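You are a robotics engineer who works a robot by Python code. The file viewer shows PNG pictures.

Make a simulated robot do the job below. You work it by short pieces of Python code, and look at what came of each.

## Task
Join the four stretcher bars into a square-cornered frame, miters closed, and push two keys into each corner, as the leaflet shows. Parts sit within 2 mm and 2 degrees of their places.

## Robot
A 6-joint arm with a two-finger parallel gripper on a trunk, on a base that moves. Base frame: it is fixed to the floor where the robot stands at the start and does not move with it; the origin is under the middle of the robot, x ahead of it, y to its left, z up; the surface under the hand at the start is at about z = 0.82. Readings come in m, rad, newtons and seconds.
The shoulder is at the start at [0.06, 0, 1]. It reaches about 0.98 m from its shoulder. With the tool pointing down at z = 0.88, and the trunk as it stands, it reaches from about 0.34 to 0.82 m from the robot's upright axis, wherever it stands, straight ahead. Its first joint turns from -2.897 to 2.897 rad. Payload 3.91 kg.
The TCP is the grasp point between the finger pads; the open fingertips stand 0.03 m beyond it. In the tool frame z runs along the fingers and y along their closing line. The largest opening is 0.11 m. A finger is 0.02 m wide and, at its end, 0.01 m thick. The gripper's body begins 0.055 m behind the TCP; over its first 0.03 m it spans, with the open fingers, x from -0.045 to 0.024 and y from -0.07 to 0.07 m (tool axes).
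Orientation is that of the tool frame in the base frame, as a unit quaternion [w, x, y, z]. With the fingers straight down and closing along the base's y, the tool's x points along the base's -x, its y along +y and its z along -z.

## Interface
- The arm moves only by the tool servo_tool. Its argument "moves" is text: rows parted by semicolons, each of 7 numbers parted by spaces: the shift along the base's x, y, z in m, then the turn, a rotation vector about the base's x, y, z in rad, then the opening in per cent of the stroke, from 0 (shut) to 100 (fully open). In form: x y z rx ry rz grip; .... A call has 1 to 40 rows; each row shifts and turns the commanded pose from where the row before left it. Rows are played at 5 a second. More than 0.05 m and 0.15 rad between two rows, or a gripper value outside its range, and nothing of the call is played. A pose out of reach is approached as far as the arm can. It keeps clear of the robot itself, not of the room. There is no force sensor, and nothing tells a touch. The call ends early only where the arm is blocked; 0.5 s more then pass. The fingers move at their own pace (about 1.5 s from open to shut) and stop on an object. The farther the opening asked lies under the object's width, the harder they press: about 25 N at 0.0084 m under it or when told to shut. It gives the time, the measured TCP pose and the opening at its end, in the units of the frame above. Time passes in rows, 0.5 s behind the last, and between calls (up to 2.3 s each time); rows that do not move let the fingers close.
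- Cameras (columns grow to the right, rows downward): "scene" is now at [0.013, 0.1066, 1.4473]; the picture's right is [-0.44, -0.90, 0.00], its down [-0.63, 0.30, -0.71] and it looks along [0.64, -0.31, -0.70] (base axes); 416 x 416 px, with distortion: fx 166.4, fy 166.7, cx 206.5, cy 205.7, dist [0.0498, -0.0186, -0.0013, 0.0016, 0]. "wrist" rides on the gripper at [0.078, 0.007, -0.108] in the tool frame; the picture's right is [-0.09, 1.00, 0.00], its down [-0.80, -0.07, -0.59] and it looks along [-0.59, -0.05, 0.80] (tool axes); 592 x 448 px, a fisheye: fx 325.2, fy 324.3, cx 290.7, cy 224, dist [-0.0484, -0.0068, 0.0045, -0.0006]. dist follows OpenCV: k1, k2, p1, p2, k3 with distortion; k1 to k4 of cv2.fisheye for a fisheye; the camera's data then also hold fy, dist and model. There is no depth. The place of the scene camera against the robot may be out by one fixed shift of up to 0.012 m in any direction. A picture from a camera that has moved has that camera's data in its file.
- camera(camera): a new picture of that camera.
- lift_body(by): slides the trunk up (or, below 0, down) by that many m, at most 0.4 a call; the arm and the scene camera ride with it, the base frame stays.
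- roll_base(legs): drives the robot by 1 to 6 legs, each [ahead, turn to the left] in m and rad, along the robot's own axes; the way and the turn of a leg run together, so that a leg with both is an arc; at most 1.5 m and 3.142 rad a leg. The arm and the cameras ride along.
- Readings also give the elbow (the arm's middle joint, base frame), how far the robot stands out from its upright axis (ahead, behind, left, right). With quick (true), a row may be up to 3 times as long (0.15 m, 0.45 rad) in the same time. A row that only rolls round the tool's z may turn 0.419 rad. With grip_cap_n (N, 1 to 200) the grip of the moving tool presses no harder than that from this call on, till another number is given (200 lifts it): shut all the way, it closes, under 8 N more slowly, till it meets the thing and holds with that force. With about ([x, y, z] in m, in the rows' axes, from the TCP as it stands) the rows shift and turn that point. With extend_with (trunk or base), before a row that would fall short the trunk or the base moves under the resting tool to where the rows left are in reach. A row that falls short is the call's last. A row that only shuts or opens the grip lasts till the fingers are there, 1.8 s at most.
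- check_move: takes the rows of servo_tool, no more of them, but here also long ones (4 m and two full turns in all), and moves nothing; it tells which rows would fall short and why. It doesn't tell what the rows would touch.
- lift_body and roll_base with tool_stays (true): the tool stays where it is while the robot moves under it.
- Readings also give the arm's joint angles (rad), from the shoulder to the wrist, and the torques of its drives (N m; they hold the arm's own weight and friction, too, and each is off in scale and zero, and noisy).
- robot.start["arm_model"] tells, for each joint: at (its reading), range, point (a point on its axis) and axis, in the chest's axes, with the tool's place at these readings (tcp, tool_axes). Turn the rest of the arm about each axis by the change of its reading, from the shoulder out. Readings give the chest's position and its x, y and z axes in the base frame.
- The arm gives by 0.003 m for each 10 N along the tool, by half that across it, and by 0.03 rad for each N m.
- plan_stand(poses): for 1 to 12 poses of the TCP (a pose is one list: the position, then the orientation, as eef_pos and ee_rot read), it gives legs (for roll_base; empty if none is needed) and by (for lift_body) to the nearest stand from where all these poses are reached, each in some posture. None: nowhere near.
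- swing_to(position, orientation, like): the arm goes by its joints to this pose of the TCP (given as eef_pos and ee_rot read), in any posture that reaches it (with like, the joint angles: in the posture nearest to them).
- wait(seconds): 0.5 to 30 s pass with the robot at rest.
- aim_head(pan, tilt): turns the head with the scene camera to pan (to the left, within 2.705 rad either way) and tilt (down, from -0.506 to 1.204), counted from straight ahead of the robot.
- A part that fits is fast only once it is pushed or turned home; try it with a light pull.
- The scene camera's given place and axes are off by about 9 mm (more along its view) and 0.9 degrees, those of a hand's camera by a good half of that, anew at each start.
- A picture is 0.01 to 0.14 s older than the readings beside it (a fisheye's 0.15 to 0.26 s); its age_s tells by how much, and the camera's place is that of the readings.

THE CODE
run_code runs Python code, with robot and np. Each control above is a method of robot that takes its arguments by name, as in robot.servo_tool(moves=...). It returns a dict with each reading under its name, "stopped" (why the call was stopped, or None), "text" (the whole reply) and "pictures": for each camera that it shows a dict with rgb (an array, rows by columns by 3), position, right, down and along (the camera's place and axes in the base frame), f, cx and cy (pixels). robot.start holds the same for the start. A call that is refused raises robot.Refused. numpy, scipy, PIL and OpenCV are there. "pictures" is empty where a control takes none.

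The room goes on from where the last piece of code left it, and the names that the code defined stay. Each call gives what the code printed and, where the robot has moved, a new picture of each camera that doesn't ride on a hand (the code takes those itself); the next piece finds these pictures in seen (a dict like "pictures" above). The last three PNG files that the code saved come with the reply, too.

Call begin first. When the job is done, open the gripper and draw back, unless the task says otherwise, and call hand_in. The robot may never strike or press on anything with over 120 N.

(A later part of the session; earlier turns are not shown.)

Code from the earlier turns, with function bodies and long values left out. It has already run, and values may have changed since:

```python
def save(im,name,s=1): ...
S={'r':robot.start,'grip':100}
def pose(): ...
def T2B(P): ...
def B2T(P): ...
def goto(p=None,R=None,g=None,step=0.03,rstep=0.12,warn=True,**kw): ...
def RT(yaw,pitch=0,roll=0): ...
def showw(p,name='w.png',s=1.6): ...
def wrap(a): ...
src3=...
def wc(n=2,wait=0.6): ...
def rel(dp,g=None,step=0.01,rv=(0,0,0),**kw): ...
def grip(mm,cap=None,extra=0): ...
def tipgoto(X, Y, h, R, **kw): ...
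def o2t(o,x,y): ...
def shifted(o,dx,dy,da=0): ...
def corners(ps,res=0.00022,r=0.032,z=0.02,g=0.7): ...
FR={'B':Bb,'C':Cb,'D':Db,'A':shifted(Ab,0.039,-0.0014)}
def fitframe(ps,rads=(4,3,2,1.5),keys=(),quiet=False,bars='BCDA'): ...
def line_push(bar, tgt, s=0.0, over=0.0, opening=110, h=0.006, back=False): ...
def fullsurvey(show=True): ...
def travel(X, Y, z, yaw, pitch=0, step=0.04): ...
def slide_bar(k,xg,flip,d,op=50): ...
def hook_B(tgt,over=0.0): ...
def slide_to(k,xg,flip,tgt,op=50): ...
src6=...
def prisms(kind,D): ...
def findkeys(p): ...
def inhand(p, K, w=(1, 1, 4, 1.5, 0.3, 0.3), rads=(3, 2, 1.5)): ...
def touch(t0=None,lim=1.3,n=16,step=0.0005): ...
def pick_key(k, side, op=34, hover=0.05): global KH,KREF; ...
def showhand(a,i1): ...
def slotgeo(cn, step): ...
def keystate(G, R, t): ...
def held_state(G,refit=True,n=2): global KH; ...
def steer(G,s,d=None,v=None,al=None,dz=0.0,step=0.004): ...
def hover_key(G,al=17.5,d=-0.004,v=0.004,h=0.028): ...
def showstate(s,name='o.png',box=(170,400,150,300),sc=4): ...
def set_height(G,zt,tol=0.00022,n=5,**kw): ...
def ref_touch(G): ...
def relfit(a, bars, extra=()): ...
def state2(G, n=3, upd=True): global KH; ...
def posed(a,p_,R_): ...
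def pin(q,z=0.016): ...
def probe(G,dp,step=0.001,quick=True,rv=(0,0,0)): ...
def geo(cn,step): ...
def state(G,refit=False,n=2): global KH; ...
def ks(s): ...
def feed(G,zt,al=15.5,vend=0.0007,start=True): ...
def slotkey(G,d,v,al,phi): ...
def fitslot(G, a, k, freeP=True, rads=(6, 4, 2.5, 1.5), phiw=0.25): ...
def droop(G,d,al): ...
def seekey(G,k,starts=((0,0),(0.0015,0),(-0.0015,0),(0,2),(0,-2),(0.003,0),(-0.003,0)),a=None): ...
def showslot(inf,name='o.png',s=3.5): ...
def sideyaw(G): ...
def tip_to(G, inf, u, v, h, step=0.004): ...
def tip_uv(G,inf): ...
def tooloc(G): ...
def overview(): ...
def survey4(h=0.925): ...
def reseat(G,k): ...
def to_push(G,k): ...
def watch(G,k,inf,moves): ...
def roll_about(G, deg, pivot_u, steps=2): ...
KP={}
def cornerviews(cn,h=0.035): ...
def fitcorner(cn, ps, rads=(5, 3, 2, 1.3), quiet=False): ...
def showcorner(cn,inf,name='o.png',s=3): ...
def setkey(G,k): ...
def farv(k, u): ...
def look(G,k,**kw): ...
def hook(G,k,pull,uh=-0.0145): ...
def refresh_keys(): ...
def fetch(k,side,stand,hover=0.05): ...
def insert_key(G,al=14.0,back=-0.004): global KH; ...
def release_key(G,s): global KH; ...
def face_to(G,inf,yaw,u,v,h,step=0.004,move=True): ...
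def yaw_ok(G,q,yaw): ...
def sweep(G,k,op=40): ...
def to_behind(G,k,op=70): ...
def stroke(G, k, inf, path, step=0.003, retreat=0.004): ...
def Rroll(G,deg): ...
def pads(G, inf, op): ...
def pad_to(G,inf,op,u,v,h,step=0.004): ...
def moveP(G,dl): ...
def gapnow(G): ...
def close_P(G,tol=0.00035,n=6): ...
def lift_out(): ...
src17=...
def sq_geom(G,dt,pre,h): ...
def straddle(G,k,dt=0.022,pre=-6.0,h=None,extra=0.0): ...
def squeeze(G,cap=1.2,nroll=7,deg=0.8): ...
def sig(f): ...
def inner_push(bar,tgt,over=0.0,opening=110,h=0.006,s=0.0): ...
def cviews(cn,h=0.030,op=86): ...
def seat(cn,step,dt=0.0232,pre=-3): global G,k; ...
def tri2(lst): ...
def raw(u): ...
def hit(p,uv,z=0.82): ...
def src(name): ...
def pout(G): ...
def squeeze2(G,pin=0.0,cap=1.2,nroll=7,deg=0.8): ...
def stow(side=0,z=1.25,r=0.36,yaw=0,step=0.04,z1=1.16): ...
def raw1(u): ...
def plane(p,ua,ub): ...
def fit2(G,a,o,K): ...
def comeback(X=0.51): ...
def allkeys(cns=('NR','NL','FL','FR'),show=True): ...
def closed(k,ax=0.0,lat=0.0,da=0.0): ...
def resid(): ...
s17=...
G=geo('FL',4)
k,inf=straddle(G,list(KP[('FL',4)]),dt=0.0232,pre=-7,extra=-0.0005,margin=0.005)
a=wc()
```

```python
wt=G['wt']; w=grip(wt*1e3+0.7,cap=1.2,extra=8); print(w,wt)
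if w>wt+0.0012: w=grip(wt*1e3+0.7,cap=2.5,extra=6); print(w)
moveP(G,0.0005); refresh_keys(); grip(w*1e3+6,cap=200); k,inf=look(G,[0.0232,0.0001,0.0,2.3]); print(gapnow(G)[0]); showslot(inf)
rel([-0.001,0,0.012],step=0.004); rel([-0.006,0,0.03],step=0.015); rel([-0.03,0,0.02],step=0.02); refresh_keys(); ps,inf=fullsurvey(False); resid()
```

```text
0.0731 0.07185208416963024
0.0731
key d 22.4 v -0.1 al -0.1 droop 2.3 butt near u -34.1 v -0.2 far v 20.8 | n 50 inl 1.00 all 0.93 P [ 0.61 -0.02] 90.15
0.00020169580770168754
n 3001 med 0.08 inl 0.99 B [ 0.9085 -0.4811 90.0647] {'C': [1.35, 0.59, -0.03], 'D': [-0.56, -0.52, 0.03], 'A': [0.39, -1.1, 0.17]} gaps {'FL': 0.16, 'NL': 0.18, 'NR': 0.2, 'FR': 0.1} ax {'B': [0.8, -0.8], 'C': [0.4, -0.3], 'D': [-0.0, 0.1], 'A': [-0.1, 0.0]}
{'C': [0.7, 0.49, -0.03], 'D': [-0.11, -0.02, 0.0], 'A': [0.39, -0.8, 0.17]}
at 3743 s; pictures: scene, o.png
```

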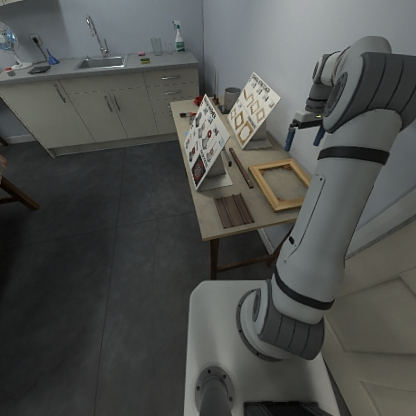

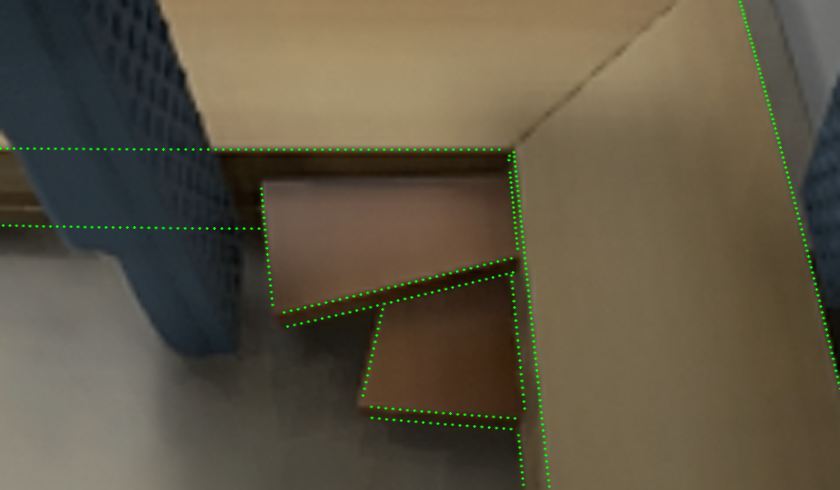

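```python
def seat2(cn,step,dt=0.0233,extra=0.0,pre=-4,margin=0.006,cap=1.5,off=0.1):
    global G,k
    p=B2T(pose()[0])
    if p[2]<0.9: goto(T2B([min(p[0],0.83),p[1],0.92]))
    G=geo(cn,step); k,inf=straddle(G,list(KP[(cn,step)]),dt=dt,pre=pre,extra=extra,margin=margin)
    assert inf['inl']>0.88 and inf['kinl']>0.85,(inf['inl'],inf['kinl'])
    wt=G['wt']; w=grip(wt*1e3+off,cap=cap,extra=8); print('w %.1f wt %.1f'%(w*1e3,wt*1e3))
    moveP(G,-extra); refresh_keys(); grip(w*1e3+6,cap=200); k,inf=look(G,[dt,0.0002,0.0,2.3]); g=gapnow(G)[0]; print('gap',g and round(g*1e3,2)); showslot(inf,'w0.png')
    u=G['u']; rel([*(-u*0.001*(pre<-5)),0.012],step=0.004); rel([*(-u*0.004),0.03],step=0.015); rel([*(-u*0.03),0.02],step=0.02); refresh_keys()
refresh_keys(); seat2('NL',4,extra=-0.0009); ps,inf=fullsurvey(False); resid()
```

```text
key d 23.0 v -0.0 al -0.1 droop 2.6 butt near u -33.5 v -0.1 far v 20.8 | n 20 inl 0.95 all 1.00 P [-0.06 -0.07] -89.83
key d 22.9 v -0.0 al -0.2 droop 2.6 butt near u -33.6 v -0.2 far v 20.7 | n 24 inl 1.00 all 0.98 P [-0.01 -0.  ] -89.74
pads [array([-36.8,  12.5,   1.6]), array([41.1, 12.6,  7.6])] uc 2.2/2.2 wt 71.8
w 71.8 wt 71.8
key d 23.3 v -0.0 al -0.2 droop 3.0 butt near u -33.1 v -0.2 far v 20.7 | n 23 inl 1.00 all 1.00 P [-0.07 -0.03] -89.97
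gap 0.18
n 3085 med 0.09 inl 0.99 B [ 0.9086 -0.4812 90.0967] {'C': [1.01, 0.46, -0.06], 'D': [-0.59, -0.36, 0.03], 'A': [0.32, -0.65, -0.01]} gaps {'FL': 0.15, 'NL': 0.13, 'NR': 0.19, 'FR': 0.1} ax {'B': [0.8, -0.8], 'C': [0.5, -0.6], 'D': [0.0, -0.0], 'A': [0.1, -0.1]}
{'C': [0.36, 0.36, -0.06], 'D': [-0.14, 0.14, 0.0], 'A': [0.32, -0.35, -0.01]}
at 3777 s; pictures: scene, w0.png
```

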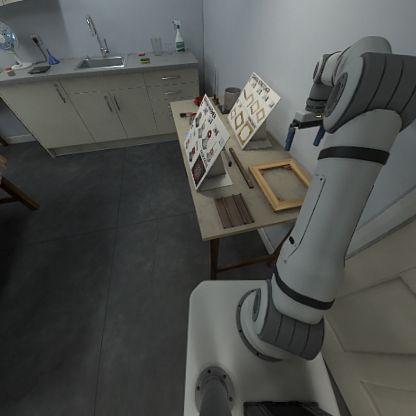

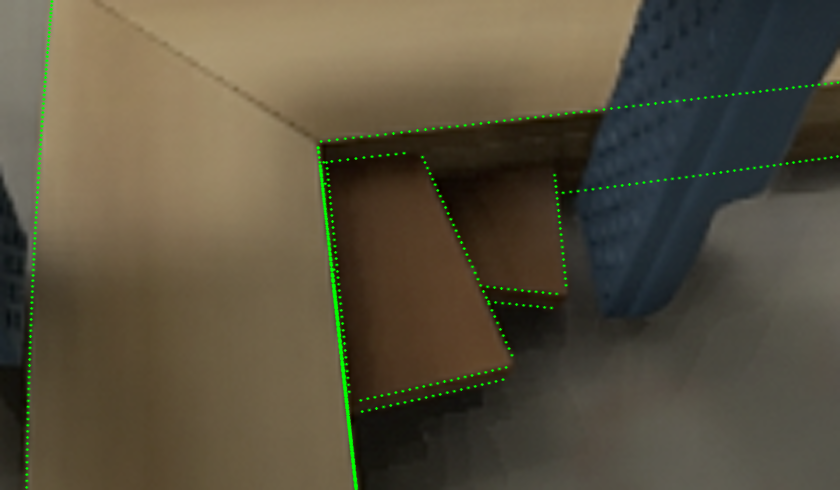

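```python
refresh_keys(); seat2('NL',5,extra=0.0002); seat2('NR',5,extra=0.0); seat2('NR',4,extra=-0.0001); ps,inf=fullsurvey(); resid()
```

```text
key d 22.0 v 0.9 al -0.9 droop 3.0 butt near u -34.4 v -0.0 far v 20.9 | n 56 inl 1.00 all 0.98 P [0.25 0.  ] -179.97
key d 22.0 v 0.8 al -0.8 droop 2.6 butt near u -34.4 v 0.0 far v 21.0 | n 51 inl 1.00 all 1.00 P [0.02 0.01] -179.95
pads [array([-37.8,  12.6,   2.4]), array([44.1, 12.3,  8.2])] uc 3.4/3.4 wt 71.5
w 71.7 wt 71.5
key d 23.4 v 0.6 al -0.7 droop 2.3 butt near u -33.1 v -0.1 far v 20.8 | n 51 inl 0.98 all 0.99 P [0.11 0.07] -179.94
gap 0.13
key d 21.7 v 0.9 al -0.3 droop 3.2 butt near u -34.7 v 0.6 far v 21.5 | n 36 inl 0.94 all 1.00 P [ 0.57 -0.14] -0.01
key d 22.0 v 1.2 al -0.7 droop 3.0 butt near u -34.5 v 0.6 far v 21.5 | n 28 inl 0.96 all 0.99 P [0.   0.02] -0.10
pads [array([-37.9,  12.4,   1.9]), array([44. , 12.1,  7.9])] uc 3.1/3.1 wt 71.8
w 71.2 wt 71.8
key d 26.2 v 0.1 al -0.3 droop 2.4 butt near u -30.3 v -0.2 far v 20.7 | n 26 inl 0.96 all 0.99 P [ 0.95 -0.16] -0.26
gap 0.36
key d 21.7 v 0.1 al -0.3 droop 1.9 butt near u -34.8 v -0.2 far v 20.8 | n 57 inl 1.00 all 1.00 P [-0.8  -0.31] -90.23
key d 21.7 v 0.1 al -0.4 droop 2.6 butt near u -34.8 v -0.3 far v 20.6 | n 43 inl 1.00 all 0.99 P [ 0.01 -0.  ] -90.19
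pads [array([-37.3,  12.1,   2.3]), array([42.7, 12. ,  8. ])] uc 3.1/3.1 wt 71.5
w 71.8 wt 71.5
key d 23.2 v -0.1 al -0.4 droop 2.6 butt near u -33.3 v -0.4 far v 20.5 | n 38 inl 1.00 all 1.00 P [0.18 0.07] -90.11
gap 0.19
n 3090 med 0.09 inl 0.98 B [ 0.9085 -0.4813 90.0696] {'C': [0.97, 0.26, -0.12], 'D': [-0.67, -0.01, -0.18], 'A': [-0.18, -1.15, -0.01]} gaps {'FL': 0.17, 'NL': 0.16, 'NR': 0.24, 'FR': 0.2} ax {'B': [0.7, -0.7], 'C': [0.4, -0.4], 'D': [0.0, -0.0], 'A': [-0.1, 0.1]}
{'C': [0.32, 0.16, -0.12], 'D': [-0.22, 0.49, -0.21], 'A': [-0.18, -0.85, -0.01]}
at 3860 s; pictures: scene, w0.png, o.png
```

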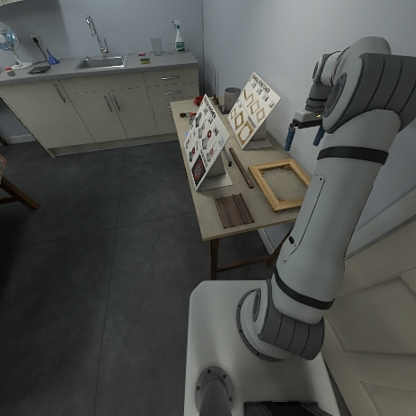

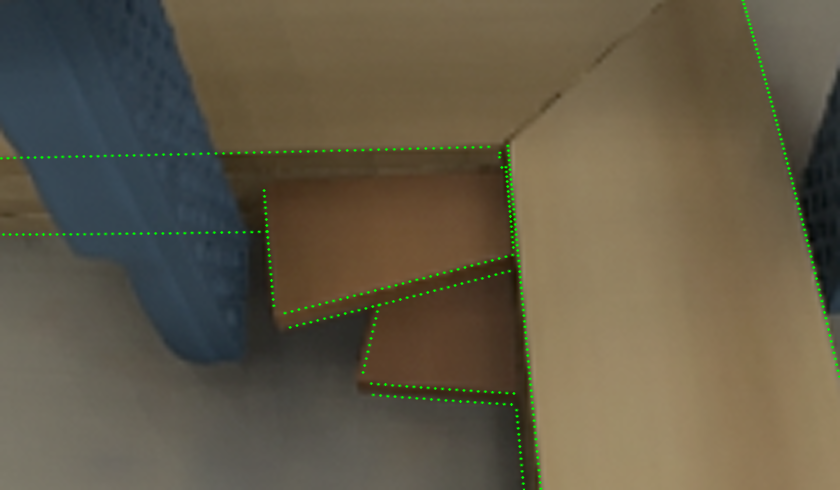

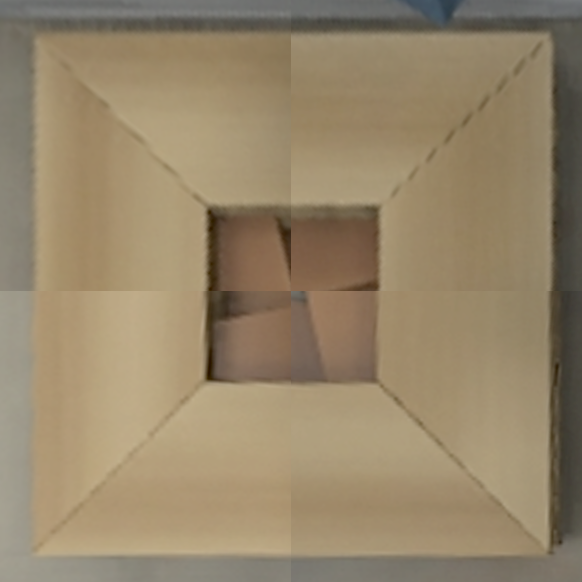

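```python
refresh_keys(); allkeys(('NR',)); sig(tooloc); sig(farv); print(src3)
```

```text
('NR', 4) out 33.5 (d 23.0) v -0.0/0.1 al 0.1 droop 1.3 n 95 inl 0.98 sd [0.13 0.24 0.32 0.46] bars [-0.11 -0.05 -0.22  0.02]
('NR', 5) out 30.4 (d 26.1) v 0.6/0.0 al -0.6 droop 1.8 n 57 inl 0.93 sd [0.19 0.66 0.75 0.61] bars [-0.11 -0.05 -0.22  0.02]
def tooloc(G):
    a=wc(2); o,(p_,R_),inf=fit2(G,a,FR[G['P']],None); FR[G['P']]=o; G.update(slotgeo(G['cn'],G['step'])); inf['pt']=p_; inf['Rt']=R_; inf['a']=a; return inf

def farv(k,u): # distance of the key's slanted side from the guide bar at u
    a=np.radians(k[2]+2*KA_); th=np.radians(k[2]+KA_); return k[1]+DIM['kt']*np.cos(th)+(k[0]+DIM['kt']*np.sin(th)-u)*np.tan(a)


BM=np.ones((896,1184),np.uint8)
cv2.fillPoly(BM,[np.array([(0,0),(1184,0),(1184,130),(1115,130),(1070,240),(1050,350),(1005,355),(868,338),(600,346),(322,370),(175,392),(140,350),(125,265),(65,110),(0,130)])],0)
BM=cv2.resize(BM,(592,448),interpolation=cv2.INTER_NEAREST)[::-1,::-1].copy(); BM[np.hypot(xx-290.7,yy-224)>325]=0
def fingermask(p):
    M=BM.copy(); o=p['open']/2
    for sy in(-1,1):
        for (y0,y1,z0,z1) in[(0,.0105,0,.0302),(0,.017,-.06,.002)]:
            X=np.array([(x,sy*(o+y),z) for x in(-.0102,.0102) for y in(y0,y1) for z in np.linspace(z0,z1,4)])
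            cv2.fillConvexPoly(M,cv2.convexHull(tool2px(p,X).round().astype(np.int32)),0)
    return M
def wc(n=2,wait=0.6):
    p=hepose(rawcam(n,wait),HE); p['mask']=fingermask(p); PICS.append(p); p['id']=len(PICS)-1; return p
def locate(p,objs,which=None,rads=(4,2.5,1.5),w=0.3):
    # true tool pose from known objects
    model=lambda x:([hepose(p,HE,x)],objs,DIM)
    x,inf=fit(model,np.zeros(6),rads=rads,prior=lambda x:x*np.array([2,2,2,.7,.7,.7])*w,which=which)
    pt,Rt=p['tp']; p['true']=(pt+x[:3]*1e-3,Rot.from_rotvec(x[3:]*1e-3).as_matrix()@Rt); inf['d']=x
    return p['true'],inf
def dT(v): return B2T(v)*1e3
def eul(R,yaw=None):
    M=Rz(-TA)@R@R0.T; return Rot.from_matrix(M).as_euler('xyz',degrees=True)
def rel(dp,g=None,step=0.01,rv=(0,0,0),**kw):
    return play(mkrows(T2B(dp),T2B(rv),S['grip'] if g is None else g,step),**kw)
at 3876 s; pictures: scene, c.png
```

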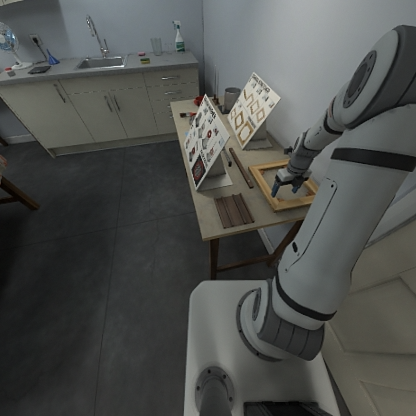

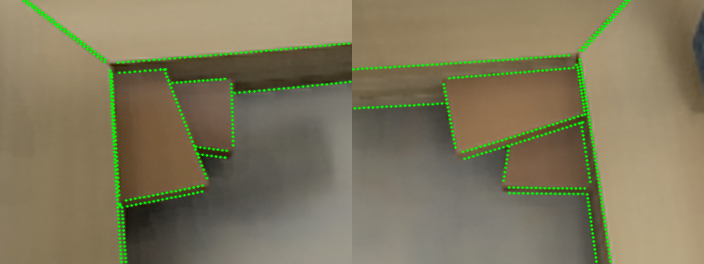

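```python
G=geo('NR',5); k=list(KP[('NR',5)]); yaw=wrap(G['ang']); p=B2T(pose()[0])
if p[2]<0.9: goto(T2B([p[0],p[1],0.91]))
grip(68,cap=200); uc=-0.0338
def padv(inf): return tip_uv(G,inf)+[0,S['r']['opening']/2,0]
q=G['c']+uc*G['u']+(0.026-0.034)*G['v']; travel(*q,0.91,yaw); tipgoto(*q,0.03,RT(yaw),step=0.015); inf=tooloc(G); op=S['r']['opening']
face_to(G,inf,yaw,uc,0.025-op/2,0.017,step=0.006); inf=tooloc(G); print((padv(inf)*1e3).round(1))
face_to(G,inf,yaw,uc,0.024-op/2,0.0022,step=0.004); inf=tooloc(G); print((padv(inf)*1e3).round(1))
face_to(G,inf,yaw,uc,0.0222-op/2,0.002,step=0.001); k,inf=look(G,k); print((padv(inf)*1e3).round(1)); showslot(inf,s=4); a=wc(); showw(a)
```

```text
[-33.4  25.   16.8]
[-34.1  23.8   2.8]
key d 26.5 v 0.9 al -0.9 droop 2.9 butt near u -30.0 v -0.0 far v 20.9 | n 29 inl 1.00 all 1.00 P [-0.41  0.01] -0.01
[-33.8  22.4   1.9]
at 3884 s; pictures: scene, o.png, w.png
```

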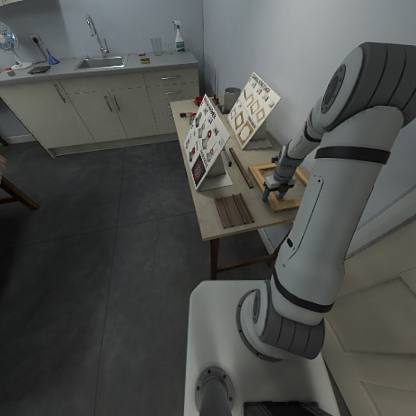

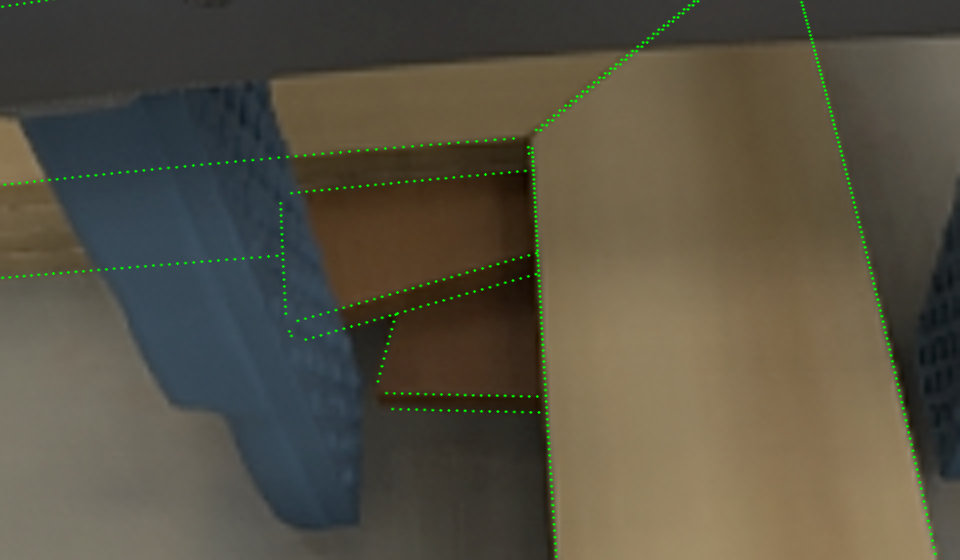

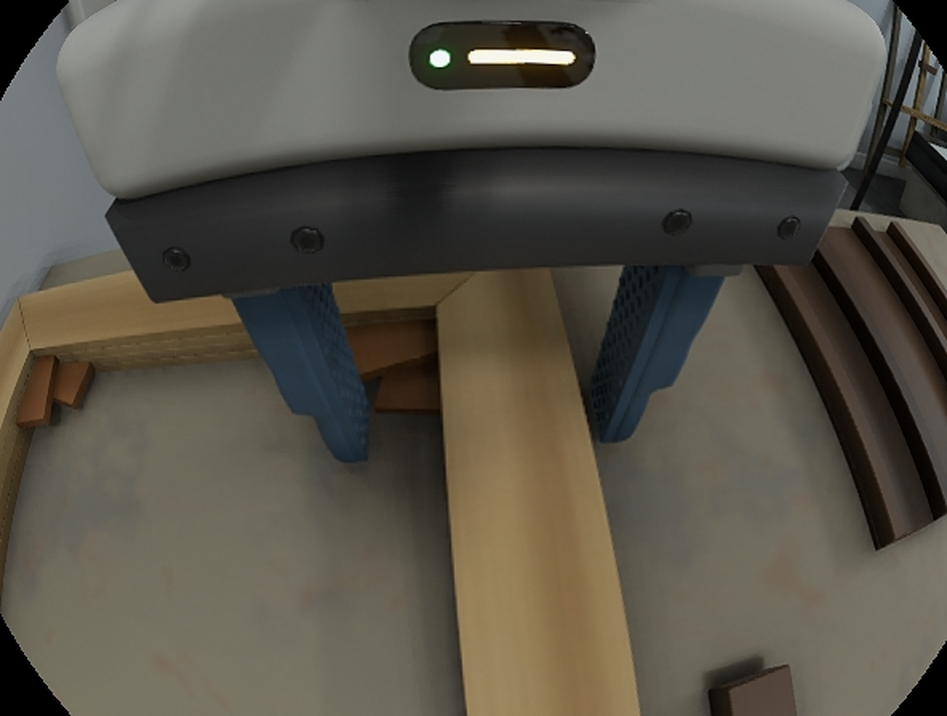

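```python
rel([*(-G['v']*0.0021),0],step=0.0005); k,inf=look(G,k); print((padv(inf)*1e3).round(1))
for i in range(3):
    need=k[0]-0.0237
    if need<0.0004: break
    d=min(need,0.0015); rel([*(-G['u']*d-G['v']*0.0002),0],step=0.0005); k,inf=look(G,[k[0]-d*0.5,*k[1:]]); print((padv(inf)*1e3).round(1))
showslot(inf,s=4)
```

```text
key d 26.7 v 1.5 al -1.0 droop 3.2 butt near u -29.7 v 0.5 far v 21.4 | n 26 inl 0.96 all 1.00 P [-0.05  0.16] 0.15
[-33.6  20.6   1.5]
key d 26.4 v 2.2 al -2.1 droop 2.4 butt near u -30.0 v 0.2 far v 21.2 | n 24 inl 1.00 all 1.00 P [0.17 0.26] 0.41
[-34.8  20.7   2.1]
key d 26.3 v 2.4 al -2.5 droop 3.2 butt near u -30.1 v -0.1 far v 20.9 | n 27 inl 1.00 all 0.99 P [1.08 0.04] 0.45
[-35.9  20.9   1.9]
key d 26.2 v 3.1 al -3.7 droop 1.6 butt near u -30.2 v -0.5 far v 20.5 | n 28 inl 1.00 all 0.99 P [-0.31  0.09] 0.54
[-38.2  20.6   1.3]
at 3891 s; pictures: scene, o.png
```

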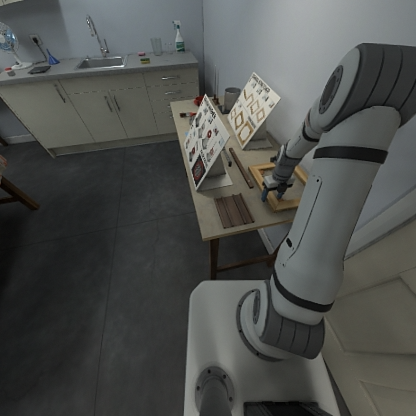

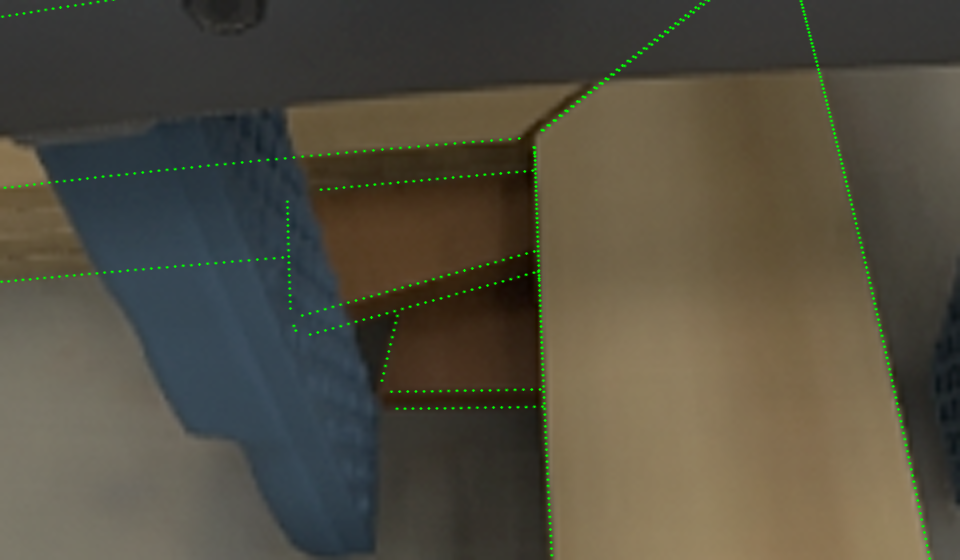

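```python
o=FR['A']; FR['A']=['long',*o2t(o,0,-0.0008).tolist(),o[3]-0.28]; FR['D']=closed('D',-0.2,0.5,-0.2); refresh_keys(); G=geo('NR',5)
rel([*(G['v']*0.003),0.0005],step=0.001); inf=tooloc(G); print((padv(inf)*1e3).round(1),inf['inl'])
face_to(G,inf,yaw,-0.0338,-0.0085,0.002,step=0.001); inf=tooloc(G); print((tip_uv(G,inf)*1e3).round(1),inf['inl'])
t=tip_uv(G,inf)
if abs(t[1]+0.0085)>0.0004 or abs(t[0]+0.0338)>0.0006: face_to(G,inf,yaw,-0.0338,-0.0085,0.002,step=0.001)
w=grip(0,cap=2.5,extra=8); print('w',w); k,inf=look(G,[0.026,0.0003,0,2.5]); print((tip_uv(G,inf)*1e3).round(1)); showslot(inf,s=4)
```

```text
[-38.   24.3   2.4] 0.9974811083123426
[-33.5  -8.2   1.6] 0.9800995024875622
w 0.0584
key d 26.2 v 1.5 al -1.9 droop 2.2 butt near u -30.3 v -0.4 far v 20.6 | n 28 inl 1.00 all 1.00 P [-0.65 -0.35] -0.25
[-33.8  -8.8   2.3]
at 3903 s; pictures: scene, o.png
```

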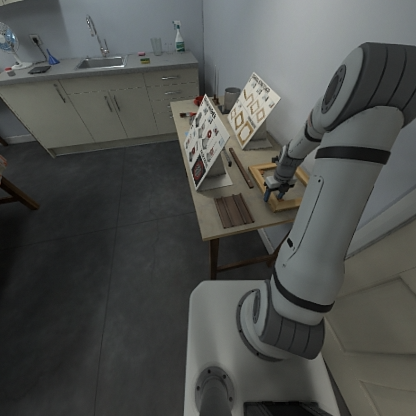

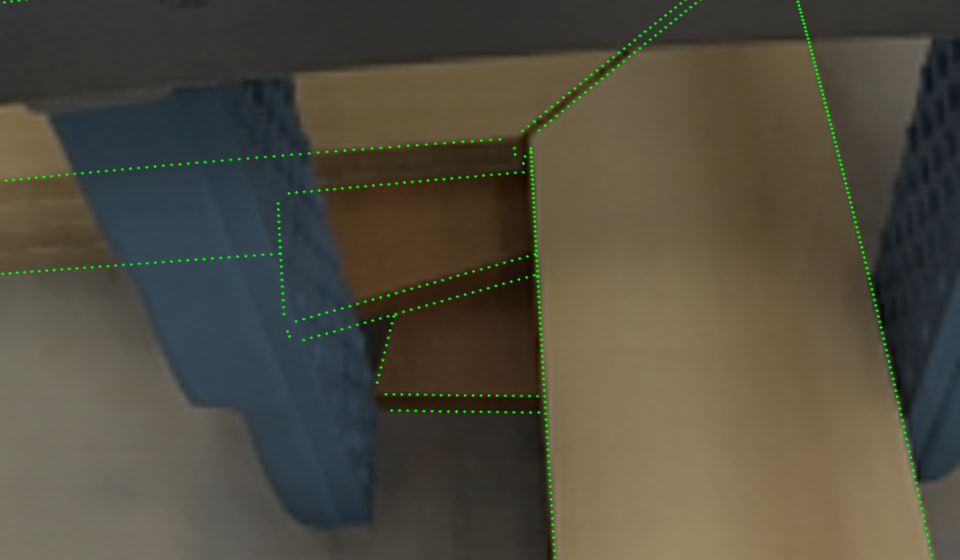

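```python
dv=-G['u']*0.0028-G['v']*0.0003
rel([*dv,0],step=0.0006); FR['A']=shifted(FR['A'],*dv); refresh_keys(); G=geo('NR',5)
k,inf=look(G,[0.0237,0.0003,0,2.5]); print((tip_uv(G,inf)*1e3).round(1), S['r']['opening']); showslot(inf,s=4); a=wc(); showw(a)
```

```text
key d 24.4 v 1.5 al -1.8 droop 2.4 butt near u -32.1 v -0.3 far v 20.6 | n 27 inl 1.00 all 1.00 P [ 1.14 -0.01] -0.26
[-35.6  -8.8   2.2] 0.0586
at 3910 s; pictures: scene, o.png, w.png
```

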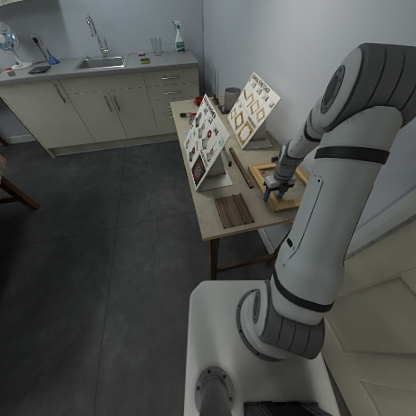

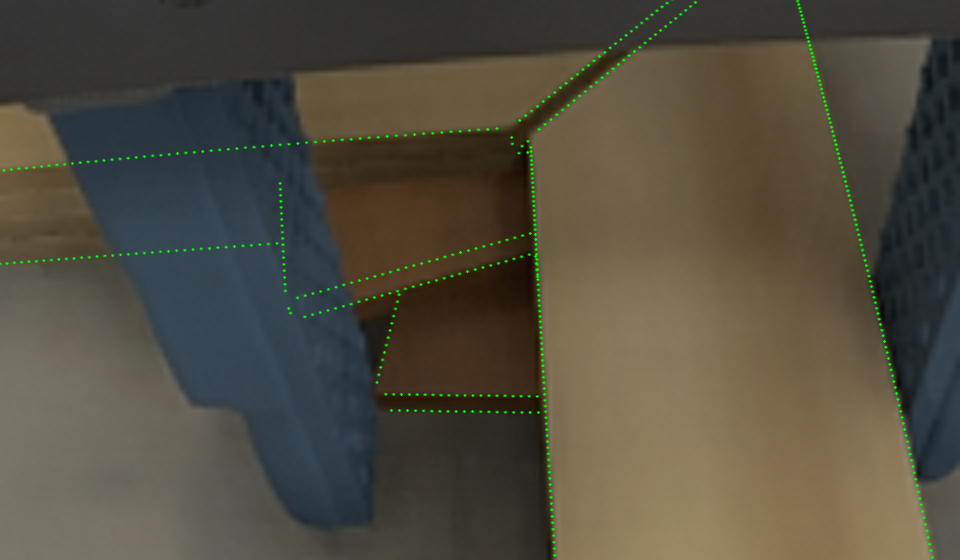

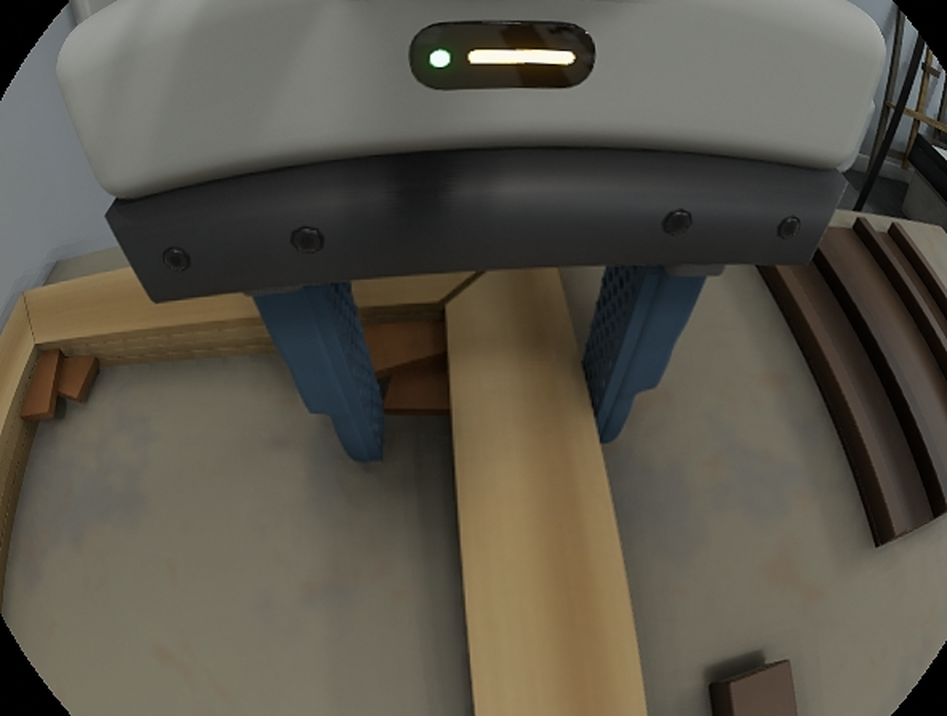

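```python
dv=-G['u']*0.0012
rel([*dv,0],step=0.0006); FR['A']=shifted(FR['A'],*dv*0.3); refresh_keys(); G=geo('NR',5)
k,inf=look(G,[0.0233,0.0003,0,2.5]); print((tip_uv(G,inf)*1e3).round(1))
grip(66,cap=200); k,inf=look(G,k); lift_out(); refresh_keys()
ps=survey4(); inf=fitframe(ps,(4,2.5),(),True); inf=fitframe(ps,(2,1.5)); save(corners(ps),'o.png'); resid()
```

```text
key d 22.6 v 1.5 al -1.8 droop 2.6 butt near u -33.8 v -0.3 far v 20.6 | n 26 inl 1.00 all 1.00 P [-0.39  0.12] -0.14
[-37.4  -8.8   2. ]
key d 22.3 v 1.2 al -1.2 droop 3.1 butt near u -34.1 v 0.0 far v 21.0 | n 34 inl 1.00 all 1.00 P [-0.02 -0.  ] -0.14
n 2266 med 0.08 inl 0.96 B [ 0.909  -0.4812 90.0564] {'C': [0.59, -2.15, -0.99], 'D': [-1.07, 0.31, -0.27], 'A': [-4.24, -3.16, -0.11]} gaps {'FL': 0.37, 'NL': 0.99, 'NR': 3.68, 'FR': 0.22} ax {'B': [0.6, -0.5], 'C': [-0.0, 0.3], 'D': [-0.3, 0.3], 'A': [-0.4, 0.2]}
{'C': [-0.06, -2.25, -0.99], 'D': [-0.62, 0.81, -0.3], 'A': [-4.24, -2.86, -0.11]}
at 3933 s; pictures: scene, o.png
```

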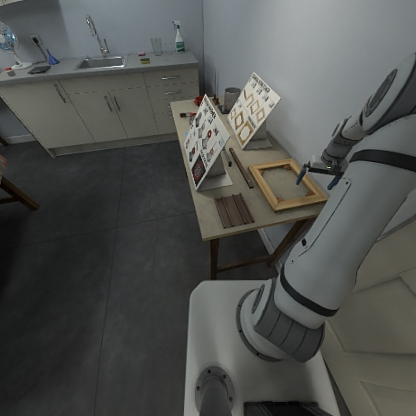

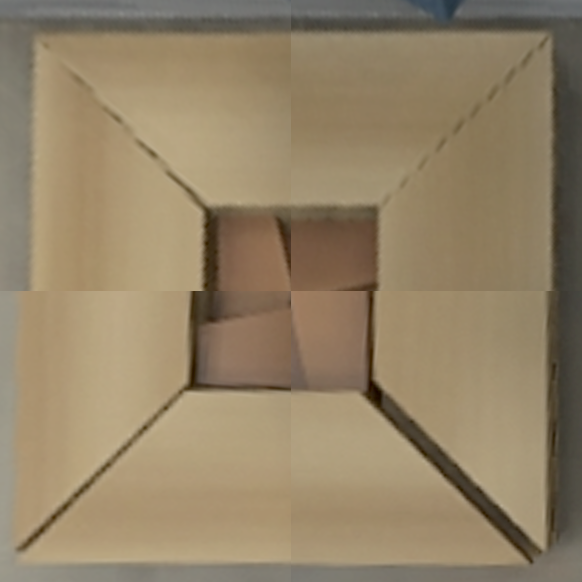

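```python
refresh_keys(); slide_to('A',0.020,180,closed('A',0.0,-0.2),48); refresh_keys()
ps=survey4(); inf=fitframe(ps,(4,2.5),(),True); inf=fitframe(ps,(2,1.5)); resid(); refresh_keys()
line_push('C',closed('C'),0.0,-0.0005,110); FR['C']=closed('C'); refresh_keys()
ps,inf=fullsurvey(); resid()
```

```text
A 0.0379 [ 0.2  0.3 -1.2] [ 0.7  1.2 -2. ]
n 2121 med 0.07 inl 0.97 B [ 0.9083 -0.481  90.0777] {'C': [0.48, -2.01, -0.95], 'D': [-0.81, 0.34, -0.19], 'A': [-0.48, -1.03, -0.19]} gaps {'FL': 0.37, 'NL': 2.08, 'NR': 0.18, 'FR': 0.21} ax {'B': [0.3, -0.4], 'C': [-0.1, 0.2], 'D': [-0.2, 0.1], 'A': [-0.1, 0.0]}
{'C': [-0.17, -2.11, -0.95], 'D': [-0.36, 0.84, -0.22], 'A': [-0.48, -0.73, -0.19]}
push C from -4.26 da -0.23 n 272 F [0.2 0.  0.2]
n 3138 med 0.09 inl 0.98 B [ 0.9085 -0.4812 90.0477] {'C': [1.04, 0.52, -0.02], 'D': [-0.67, -0.19, -0.15], 'A': [0.28, -1.15, -0.08]} gaps {'FL': 0.15, 'NL': 0.17, 'NR': 0.19, 'FR': 0.2} ax {'B': [0.8, -0.8], 'C': [0.6, -0.5], 'D': [0.0, -0.0], 'A': [-0.1, 0.1]}
{'C': [0.39, 0.42, -0.02], 'D': [-0.22, 0.31, -0.18], 'A': [0.28, -0.85, -0.08]}
at 3990 s; pictures: scene, o.png
```

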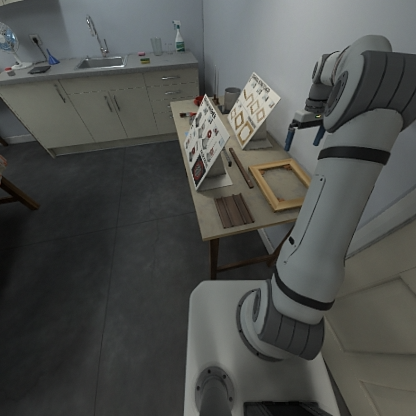

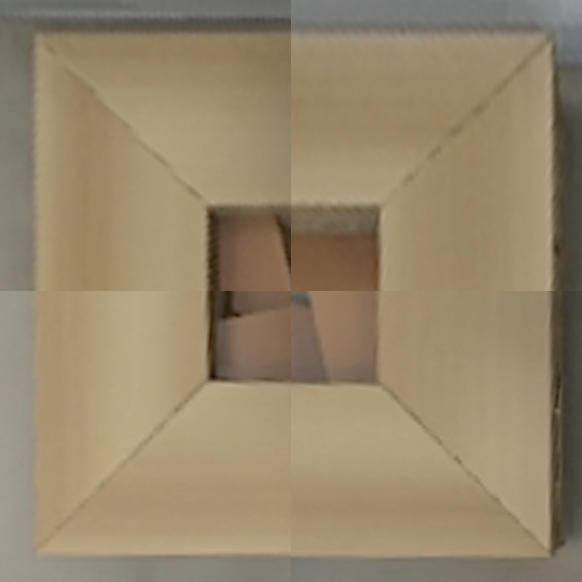

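```python
refresh_keys(); line_push('A',closed('A'),0.024,0.0,14); refresh_keys()
ps,inf=fullsurvey(); resid(); refresh_keys(); allkeys()
```

```text
push A from -3.18 da -0.09 n 377 F [ 0.6 -0.1  0.5]
n 3085 med 0.08 inl 0.99 B [ 0.9089 -0.4811 90.0711] {'C': [0.92, 0.06, -0.08], 'D': [-0.47, -0.63, 0.07], 'A': [0.14, -0.5, 0.13]} gaps {'FL': 0.16, 'NL': 0.18, 'NR': 0.18, 'FR': 0.1} ax {'B': [0.8, -0.8], 'C': [0.3, -0.3], 'D': [-0.1, 0.1], 'A': [-0.0, 0.1]}
{'C': [0.27, -0.04, -0.08], 'D': [-0.02, -0.13, 0.04], 'A': [0.14, -0.2, 0.13]}
('NR', 4) out 34.9 (d 21.6) v 1.2/0.6 al -0.6 droop 1.8 n 102 inl 0.98 sd [0.12 0.23 0.31 0.42] bars [-0.41 -0.01 -0.19 -0.  ]
('NR', 5) out 34.6 (d 21.9) v 0.1/0.1 al 0.0 droop 2.0 n 71 inl 0.99 sd [0.18 0.59 0.69 0.5 ] bars [-0.41 -0.01 -0.19 -0.  ]
('NL', 4) out 35.1 (d 21.4) v 0.2/1.2 al 1.0 droop 1.7 n 62 inl 1.00 sd [0.16 0.51 0.61 0.46] bars [ 0.06  0.01 -0.22  0.04]
('NL', 5) out 33.0 (d 23.5) v 0.4/0.0 al -0.4 droop 1.6 n 94 inl 1.00 sd [0.13 0.23 0.33 0.47] bars [ 0.06  0.01 -0.22  0.04]
('FL', 4) out 34.2 (d 22.3) v 0.5/0.3 al -0.2 droop 2.0 n 97 inl 1.00 sd [0.13 0.2  0.28 0.4 ] bars [ 0.24 -0.05  0.9   0.02]
('FL', 5) out 33.7 (d 22.8) v 0.4/-0.0 al -0.4 droop 2.0 n 70 inl 0.99 sd [0.19 0.56 0.67 0.5 ] bars [ 0.24 -0.05  0.9   0.02]
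('FR', 4) out 33.8 (d 22.7) v 0.7/0.4 al -0.3 droop 1.7 n 69 inl 0.93 sd [0.18 0.61 0.71 0.49] bars [-0.37 -0.02  0.44  0.06]
('FR', 5) out 32.8 (d 23.7) v 0.4/0.2 al -0.2 droop 1.5 n 96 inl 0.98 sd [0.15 0.29 0.38 0.48] bars [-0.37 -0.02  0.44  0.06]
at 4073 s; pictures: scene, o.png, c.png
```

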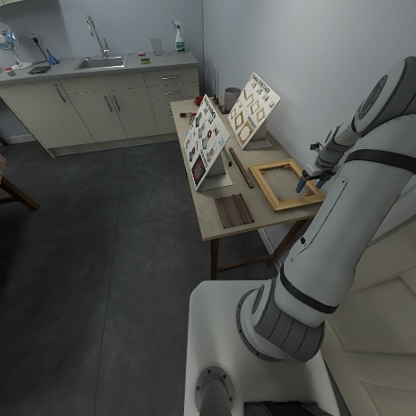

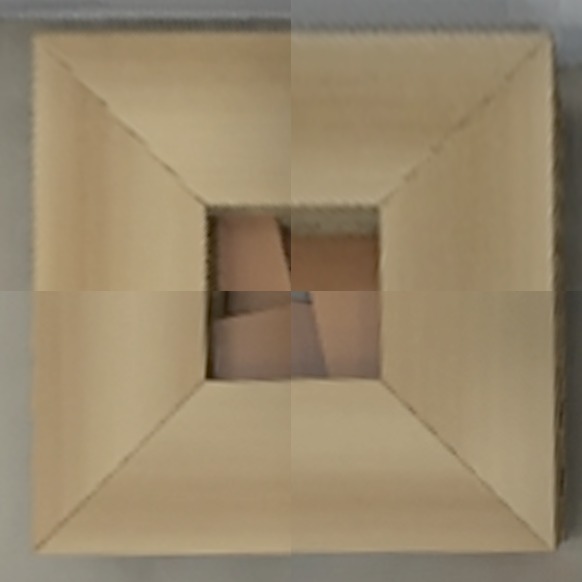

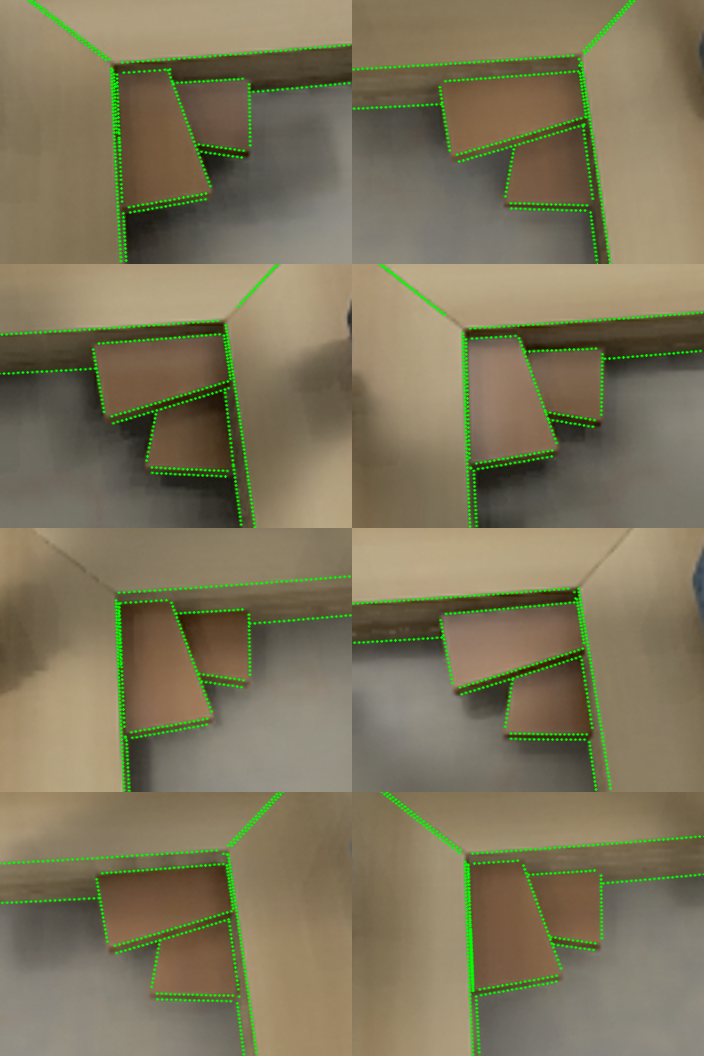

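```python
def push_key(cn,step,dt=0.0234,pre=-3,margin=0.007):
    global G,k
    p=B2T(pose()[0])
    if p[2]<0.9: goto(T2B([min(p[0],0.83),p[1],0.92]))
    G=geo(cn,step); k0=list(KP[(cn,step)]); k,inf=straddle(G,k0,dt=k0[0],pre=pre,margin=margin)
    assert inf['inl']>0.88 and inf['kinl']>0.85,(inf['inl'],inf['kinl'])
    w=grip(G['wt']*1e3+2.2,cap=3,extra=5); k,inf=look(G,k); d0=k[0]; r,f=pads(G,inf,w); c=inf['uv'][1,0]-r[0]; g0=gapnow(G)[0]
    print('w %.1f rear clear %.1f front %.1f gap0'%(w*1e3,c*1e3,(f[0]-0.038)*1e3),g0 and round(g0*1e3,2)); adv=0; p0=B2T(pose()[0])
    for i in range(9):
        need=dt-k[0]
        if need<0.0002 or adv>max(c,0)+dt-d0+0.0012: break
        st=min(0.0007,max(need,0.0004)); rel([*(G['u']*st),st*0.2],step=0.00035); adv=(B2T(pose()[0])-p0)[:2]@G['u']; k,inf=look(G,k); print('  adv %.1f'%(adv*1e3))
    g=gapnow(G)[0]; print('gap',g and round(g*1e3,2)); showslot(inf,'w0.png'); u=G['u']
    rel([*(-u*0.001),0]); rel([0,0,0.012],step=0.003); rel([*(-u*0.001),0.012],step=0.004); rel([*(-u*0.004),0.02],step=0.015); rel([*(-u*0.03),0.02],step=0.02); refresh_keys()
refresh_keys(); push_key('NL',4)
```

```text
key d 21.3 v -0.1 al 0.9 droop 3.1 butt near u -35.1 v 0.8 far v 21.7 | n 33 inl 1.00 all 1.00 P [ 0.39 -0.02] -89.82
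key d 21.4 v 0.1 al 0.6 droop 3.0 butt near u -35.1 v 0.8 far v 21.6 | n 33 inl 0.97 all 0.99 P [0.01 0.  ] -89.76
pads [array([-38.5,  12.2,   1.4]), array([43. , 12.3,  6. ])] uc 2.0/2.0 wt 73.6
key d 21.4 v 0.1 al 0.8 droop 2.8 butt near u -35.0 v 0.8 far v 21.7 | n 22 inl 1.00 all 0.99 P [ 0.1  -0.03] -89.79
w 75.5 rear clear 0.3 front 2.1 gap0 0.24
key d 21.3 v 0.2 al 0.5 droop 3.2 butt near u -35.1 v 0.7 far v 21.6 | n 21 inl 1.00 all 1.00 P [ 0. -0.] -89.79
  adv 0.0
key d 21.4 v 0.4 al -0.1 droop 3.1 butt near u -35.0 v 0.3 far v 21.2 | n 20 inl 1.00 all 1.00 P [-0.4  -0.03] -89.82
  adv 1.4
key d 22.1 v 0.3 al -0.4 droop 2.9 butt near u -34.4 v -0.1 far v 20.8 | n 16 inl 1.00 all 1.00 P [-0.71  0.08] -89.75
  adv 2.2
key d 21.2 v 0.1 al 0.1 droop 3.0 butt near u -35.2 v 0.1 far v 21.0 | n 12 inl 1.00 all 1.00 P [-0.08 -0.01] -89.76
  adv 2.2
key d 22.4 v -0.1 al -0.2 droop 3.3 butt near u -34.0 v -0.3 far v 20.6 | n 15 inl 1.00 all 1.00 P [0.25 0.11] -89.64
  adv 4.0
gap 1.0
at 4105 s; pictures: scene, w0.png
```

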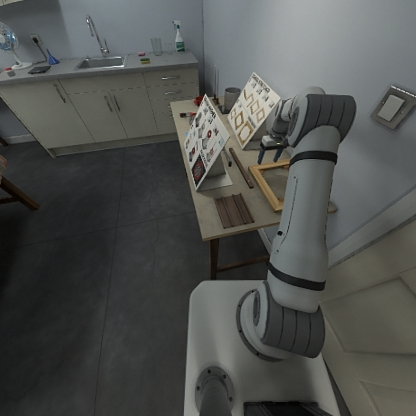

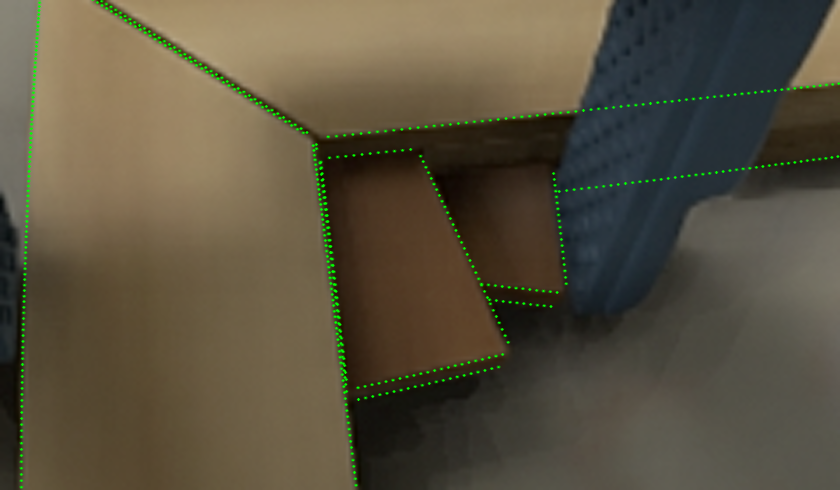

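```python
def seat3(cn,step,dt=0.0233,extra=0.0,pre=-6,margin=0.006,cap=1.2,off=0.3):
    global G,k
    p=B2T(pose()[0])
    if p[2]<0.9: goto(T2B([min(p[0],0.83),p[1],0.92]))
    G=geo(cn,step); k,inf=straddle(G,list(KP[(cn,step)]),dt=dt,pre=pre,extra=extra,margin=margin)
    assert inf['inl']>0.88 and inf['kinl']>0.85,(inf['inl'],inf['kinl'])
    wt=G['wt']; moved=False; corr=0.0
    for i in range(4):
        need=dt-k[0]
        if need<0.00035 and moved: break
        rest=max(0,need-0.001) if need>0.0013 else 0.0
        w=grip((wt+rest-corr)*1e3+off,cap=cap,extra=8); print('  w %.1f (final %.1f)'%(w*1e3,wt*1e3))
        if not moved: moveP(G,-extra); refresh_keys(); moved=True
        grip(w*1e3+5.5,cap=200); k,inf=look(G,[dt-rest,0.0002,0.0,2.5])
        if rest==0: corr+=max(0,min(dt-k[0],0.0005))
    g=gapnow(G)[0]; print('gap',g and round(g*1e3,2)); showslot(inf,'w0.png')
    u=G['u']; rel([*(-u*0.001*(pre<-5)),0.012],step=0.004); rel([*(-u*0.004),0.03],step=0.015); rel([*(-u*0.03),0.02],step=0.02); refresh_keys()
ps=survey4(); inf=fitframe(ps,(4,2.5),(),True); inf=fitframe(ps,(2,1.5)); resid(); refresh_keys(); allkeys(('NL',),False)
```

```text
n 2052 med 0.08 inl 0.97 B [ 0.9085 -0.4811 90.0051] {'C': [0.99, 0.17, -0.08], 'D': [-0.42, -0.76, 0.13], 'A': [0.35, -1.16, 0.37]} gaps {'FL': 0.16, 'NL': 0.93, 'NR': 0.26, 'FR': 0.11} ax {'B': [0.7, -0.9], 'C': [0.3, -0.3], 'D': [-0.0, 0.0], 'A': [-0.2, 0.2]}
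{'C': [0.34, 0.07, -0.08], 'D': [0.03, -0.26, 0.1], 'A': [0.35, -0.86, 0.37]}
('NL', 4) out 33.5 (d 23.0) v 0.6/0.0 al -0.6 droop 2.1 n 64 inl 1.00 sd [0.16 0.58 0.68 0.51] bars [ 0.35 -0.    0.54  0.07]
('NL', 5) out 32.8 (d 23.7) v 1.6/0.2 al -1.4 droop 1.8 n 94 inl 1.00 sd [0.13 0.22 0.3  0.43] bars [ 0.35 -0.    0.54  0.07]
at 4127 s; pictures: scene, c.png
```

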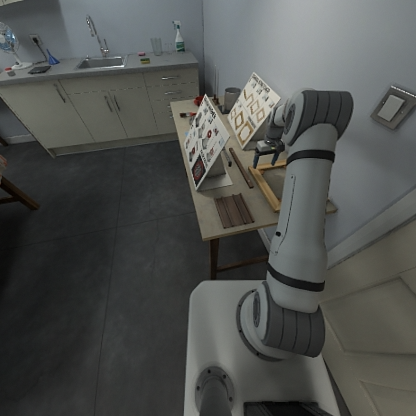

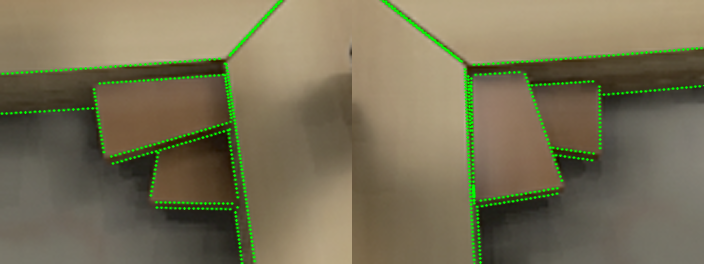

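```python
refresh_keys(); seat3('NL',4,extra=-0.0013); seat3('NR',5,extra=-0.0001); seat3('NR',4,extra=0.0); ps,inf=fullsurvey(); resid()
```

```text
key d 22.9 v 0.4 al -0.6 droop 2.8 butt near u -33.5 v -0.2 far v 20.7 | n 27 inl 1.00 all 1.00 P [ 0.1  -0.08] -89.71
key d 22.9 v 0.5 al -0.7 droop 2.8 butt near u -33.6 v -0.2 far v 20.8 | n 23 inl 1.00 all 0.92 P [ 0.01 -0.  ] -89.59
pads [array([-36.2,  12. ,   1.4]), array([40.3, 11.8, 10. ])] uc 1.9/1.9 wt 72.2
  w 73.1 (final 72.2)
key d 22.9 v 0.5 al -0.6 droop 2.7 butt near u -33.5 v -0.1 far v 20.9 | n 21 inl 1.00 all 0.99 P [-0.46  0.13] -89.76
  w 71.9 (final 72.2)
key d 23.4 v 0.3 al -0.6 droop 3.1 butt near u -33.0 v -0.2 far v 20.7 | n 20 inl 1.00 all 1.00 P [ 0.19 -0.15] -89.91
gap 0.24
key d 22.0 v 0.3 al -0.3 droop 2.8 butt near u -34.5 v -0.0 far v 20.9 | n 31 inl 1.00 all 0.99 P [-0.29 -0.07] 0.07
key d 21.8 v 0.0 al -0.1 droop 3.0 butt near u -34.6 v -0.0 far v 20.9 | n 29 inl 1.00 all 1.00 P [0.01 0.01] 0.09
pads [array([-37.7,  11.6,   1.2]), array([43.9, 11.8,  9.9])] uc 3.1/3.1 wt 72.2
  w 72.9 (final 72.2)
key d 22.6 v 0.1 al -0.0 droop 2.6 butt near u -33.8 v 0.1 far v 21.0 | n 20 inl 1.00 all 1.00 P [-0.11  0.02] 0.08
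  w 72.1 (final 72.2)
key d 25.2 v 0.9 al -0.6 droop 2.6 butt near u -31.3 v 0.3 far v 21.2 | n 20 inl 1.00 all 1.00 P [ 0.86 -0.21] -0.13
gap 0.28
key d 20.9 v 0.2 al -0.2 droop 2.3 butt near u -35.5 v 0.0 far v 20.9 | n 60 inl 1.00 all 0.99 P [-0.06 -0.3 ] -90.21
key d 20.9 v 0.3 al -0.3 droop 2.7 butt near u -35.5 v -0.1 far v 20.9 | n 60 inl 1.00 all 0.98 P [-0.03  0.01] -90.09
pads [array([-37.5,  12.7,   2.4]), array([44.8, 12.6, 11.5])] uc 3.4/3.4 wt 71.7
  w 72.6 (final 71.7)
key d 23.5 v 0.2 al -0.6 droop 2.6 butt near u -33.0 v -0.4 far v 20.5 | n 40 inl 1.00 all 0.99 P [-0.12 -0.03] -90.13
gap 0.5
n 3047 med 0.09 inl 0.99 B [ 0.909  -0.4812 90.0821] {'C': [0.8, -0.2, -0.11], 'D': [-0.54, -0.23, -0.18], 'A': [-0.19, -1.13, -0.13]} gaps {'FL': 0.18, 'NL': 0.16, 'NR': 0.52, 'FR': 0.19} ax {'B': [0.7, -0.8], 'C': [0.2, -0.2], 'D': [-0.0, 0.0], 'A': [-0.2, 0.2]}
{'C': [0.15, -0.3, -0.11], 'D': [-0.09, 0.27, -0.21], 'A': [-0.19, -0.83, -0.13]}
at 4217 s; pictures: scene, w0.png, o.png
```

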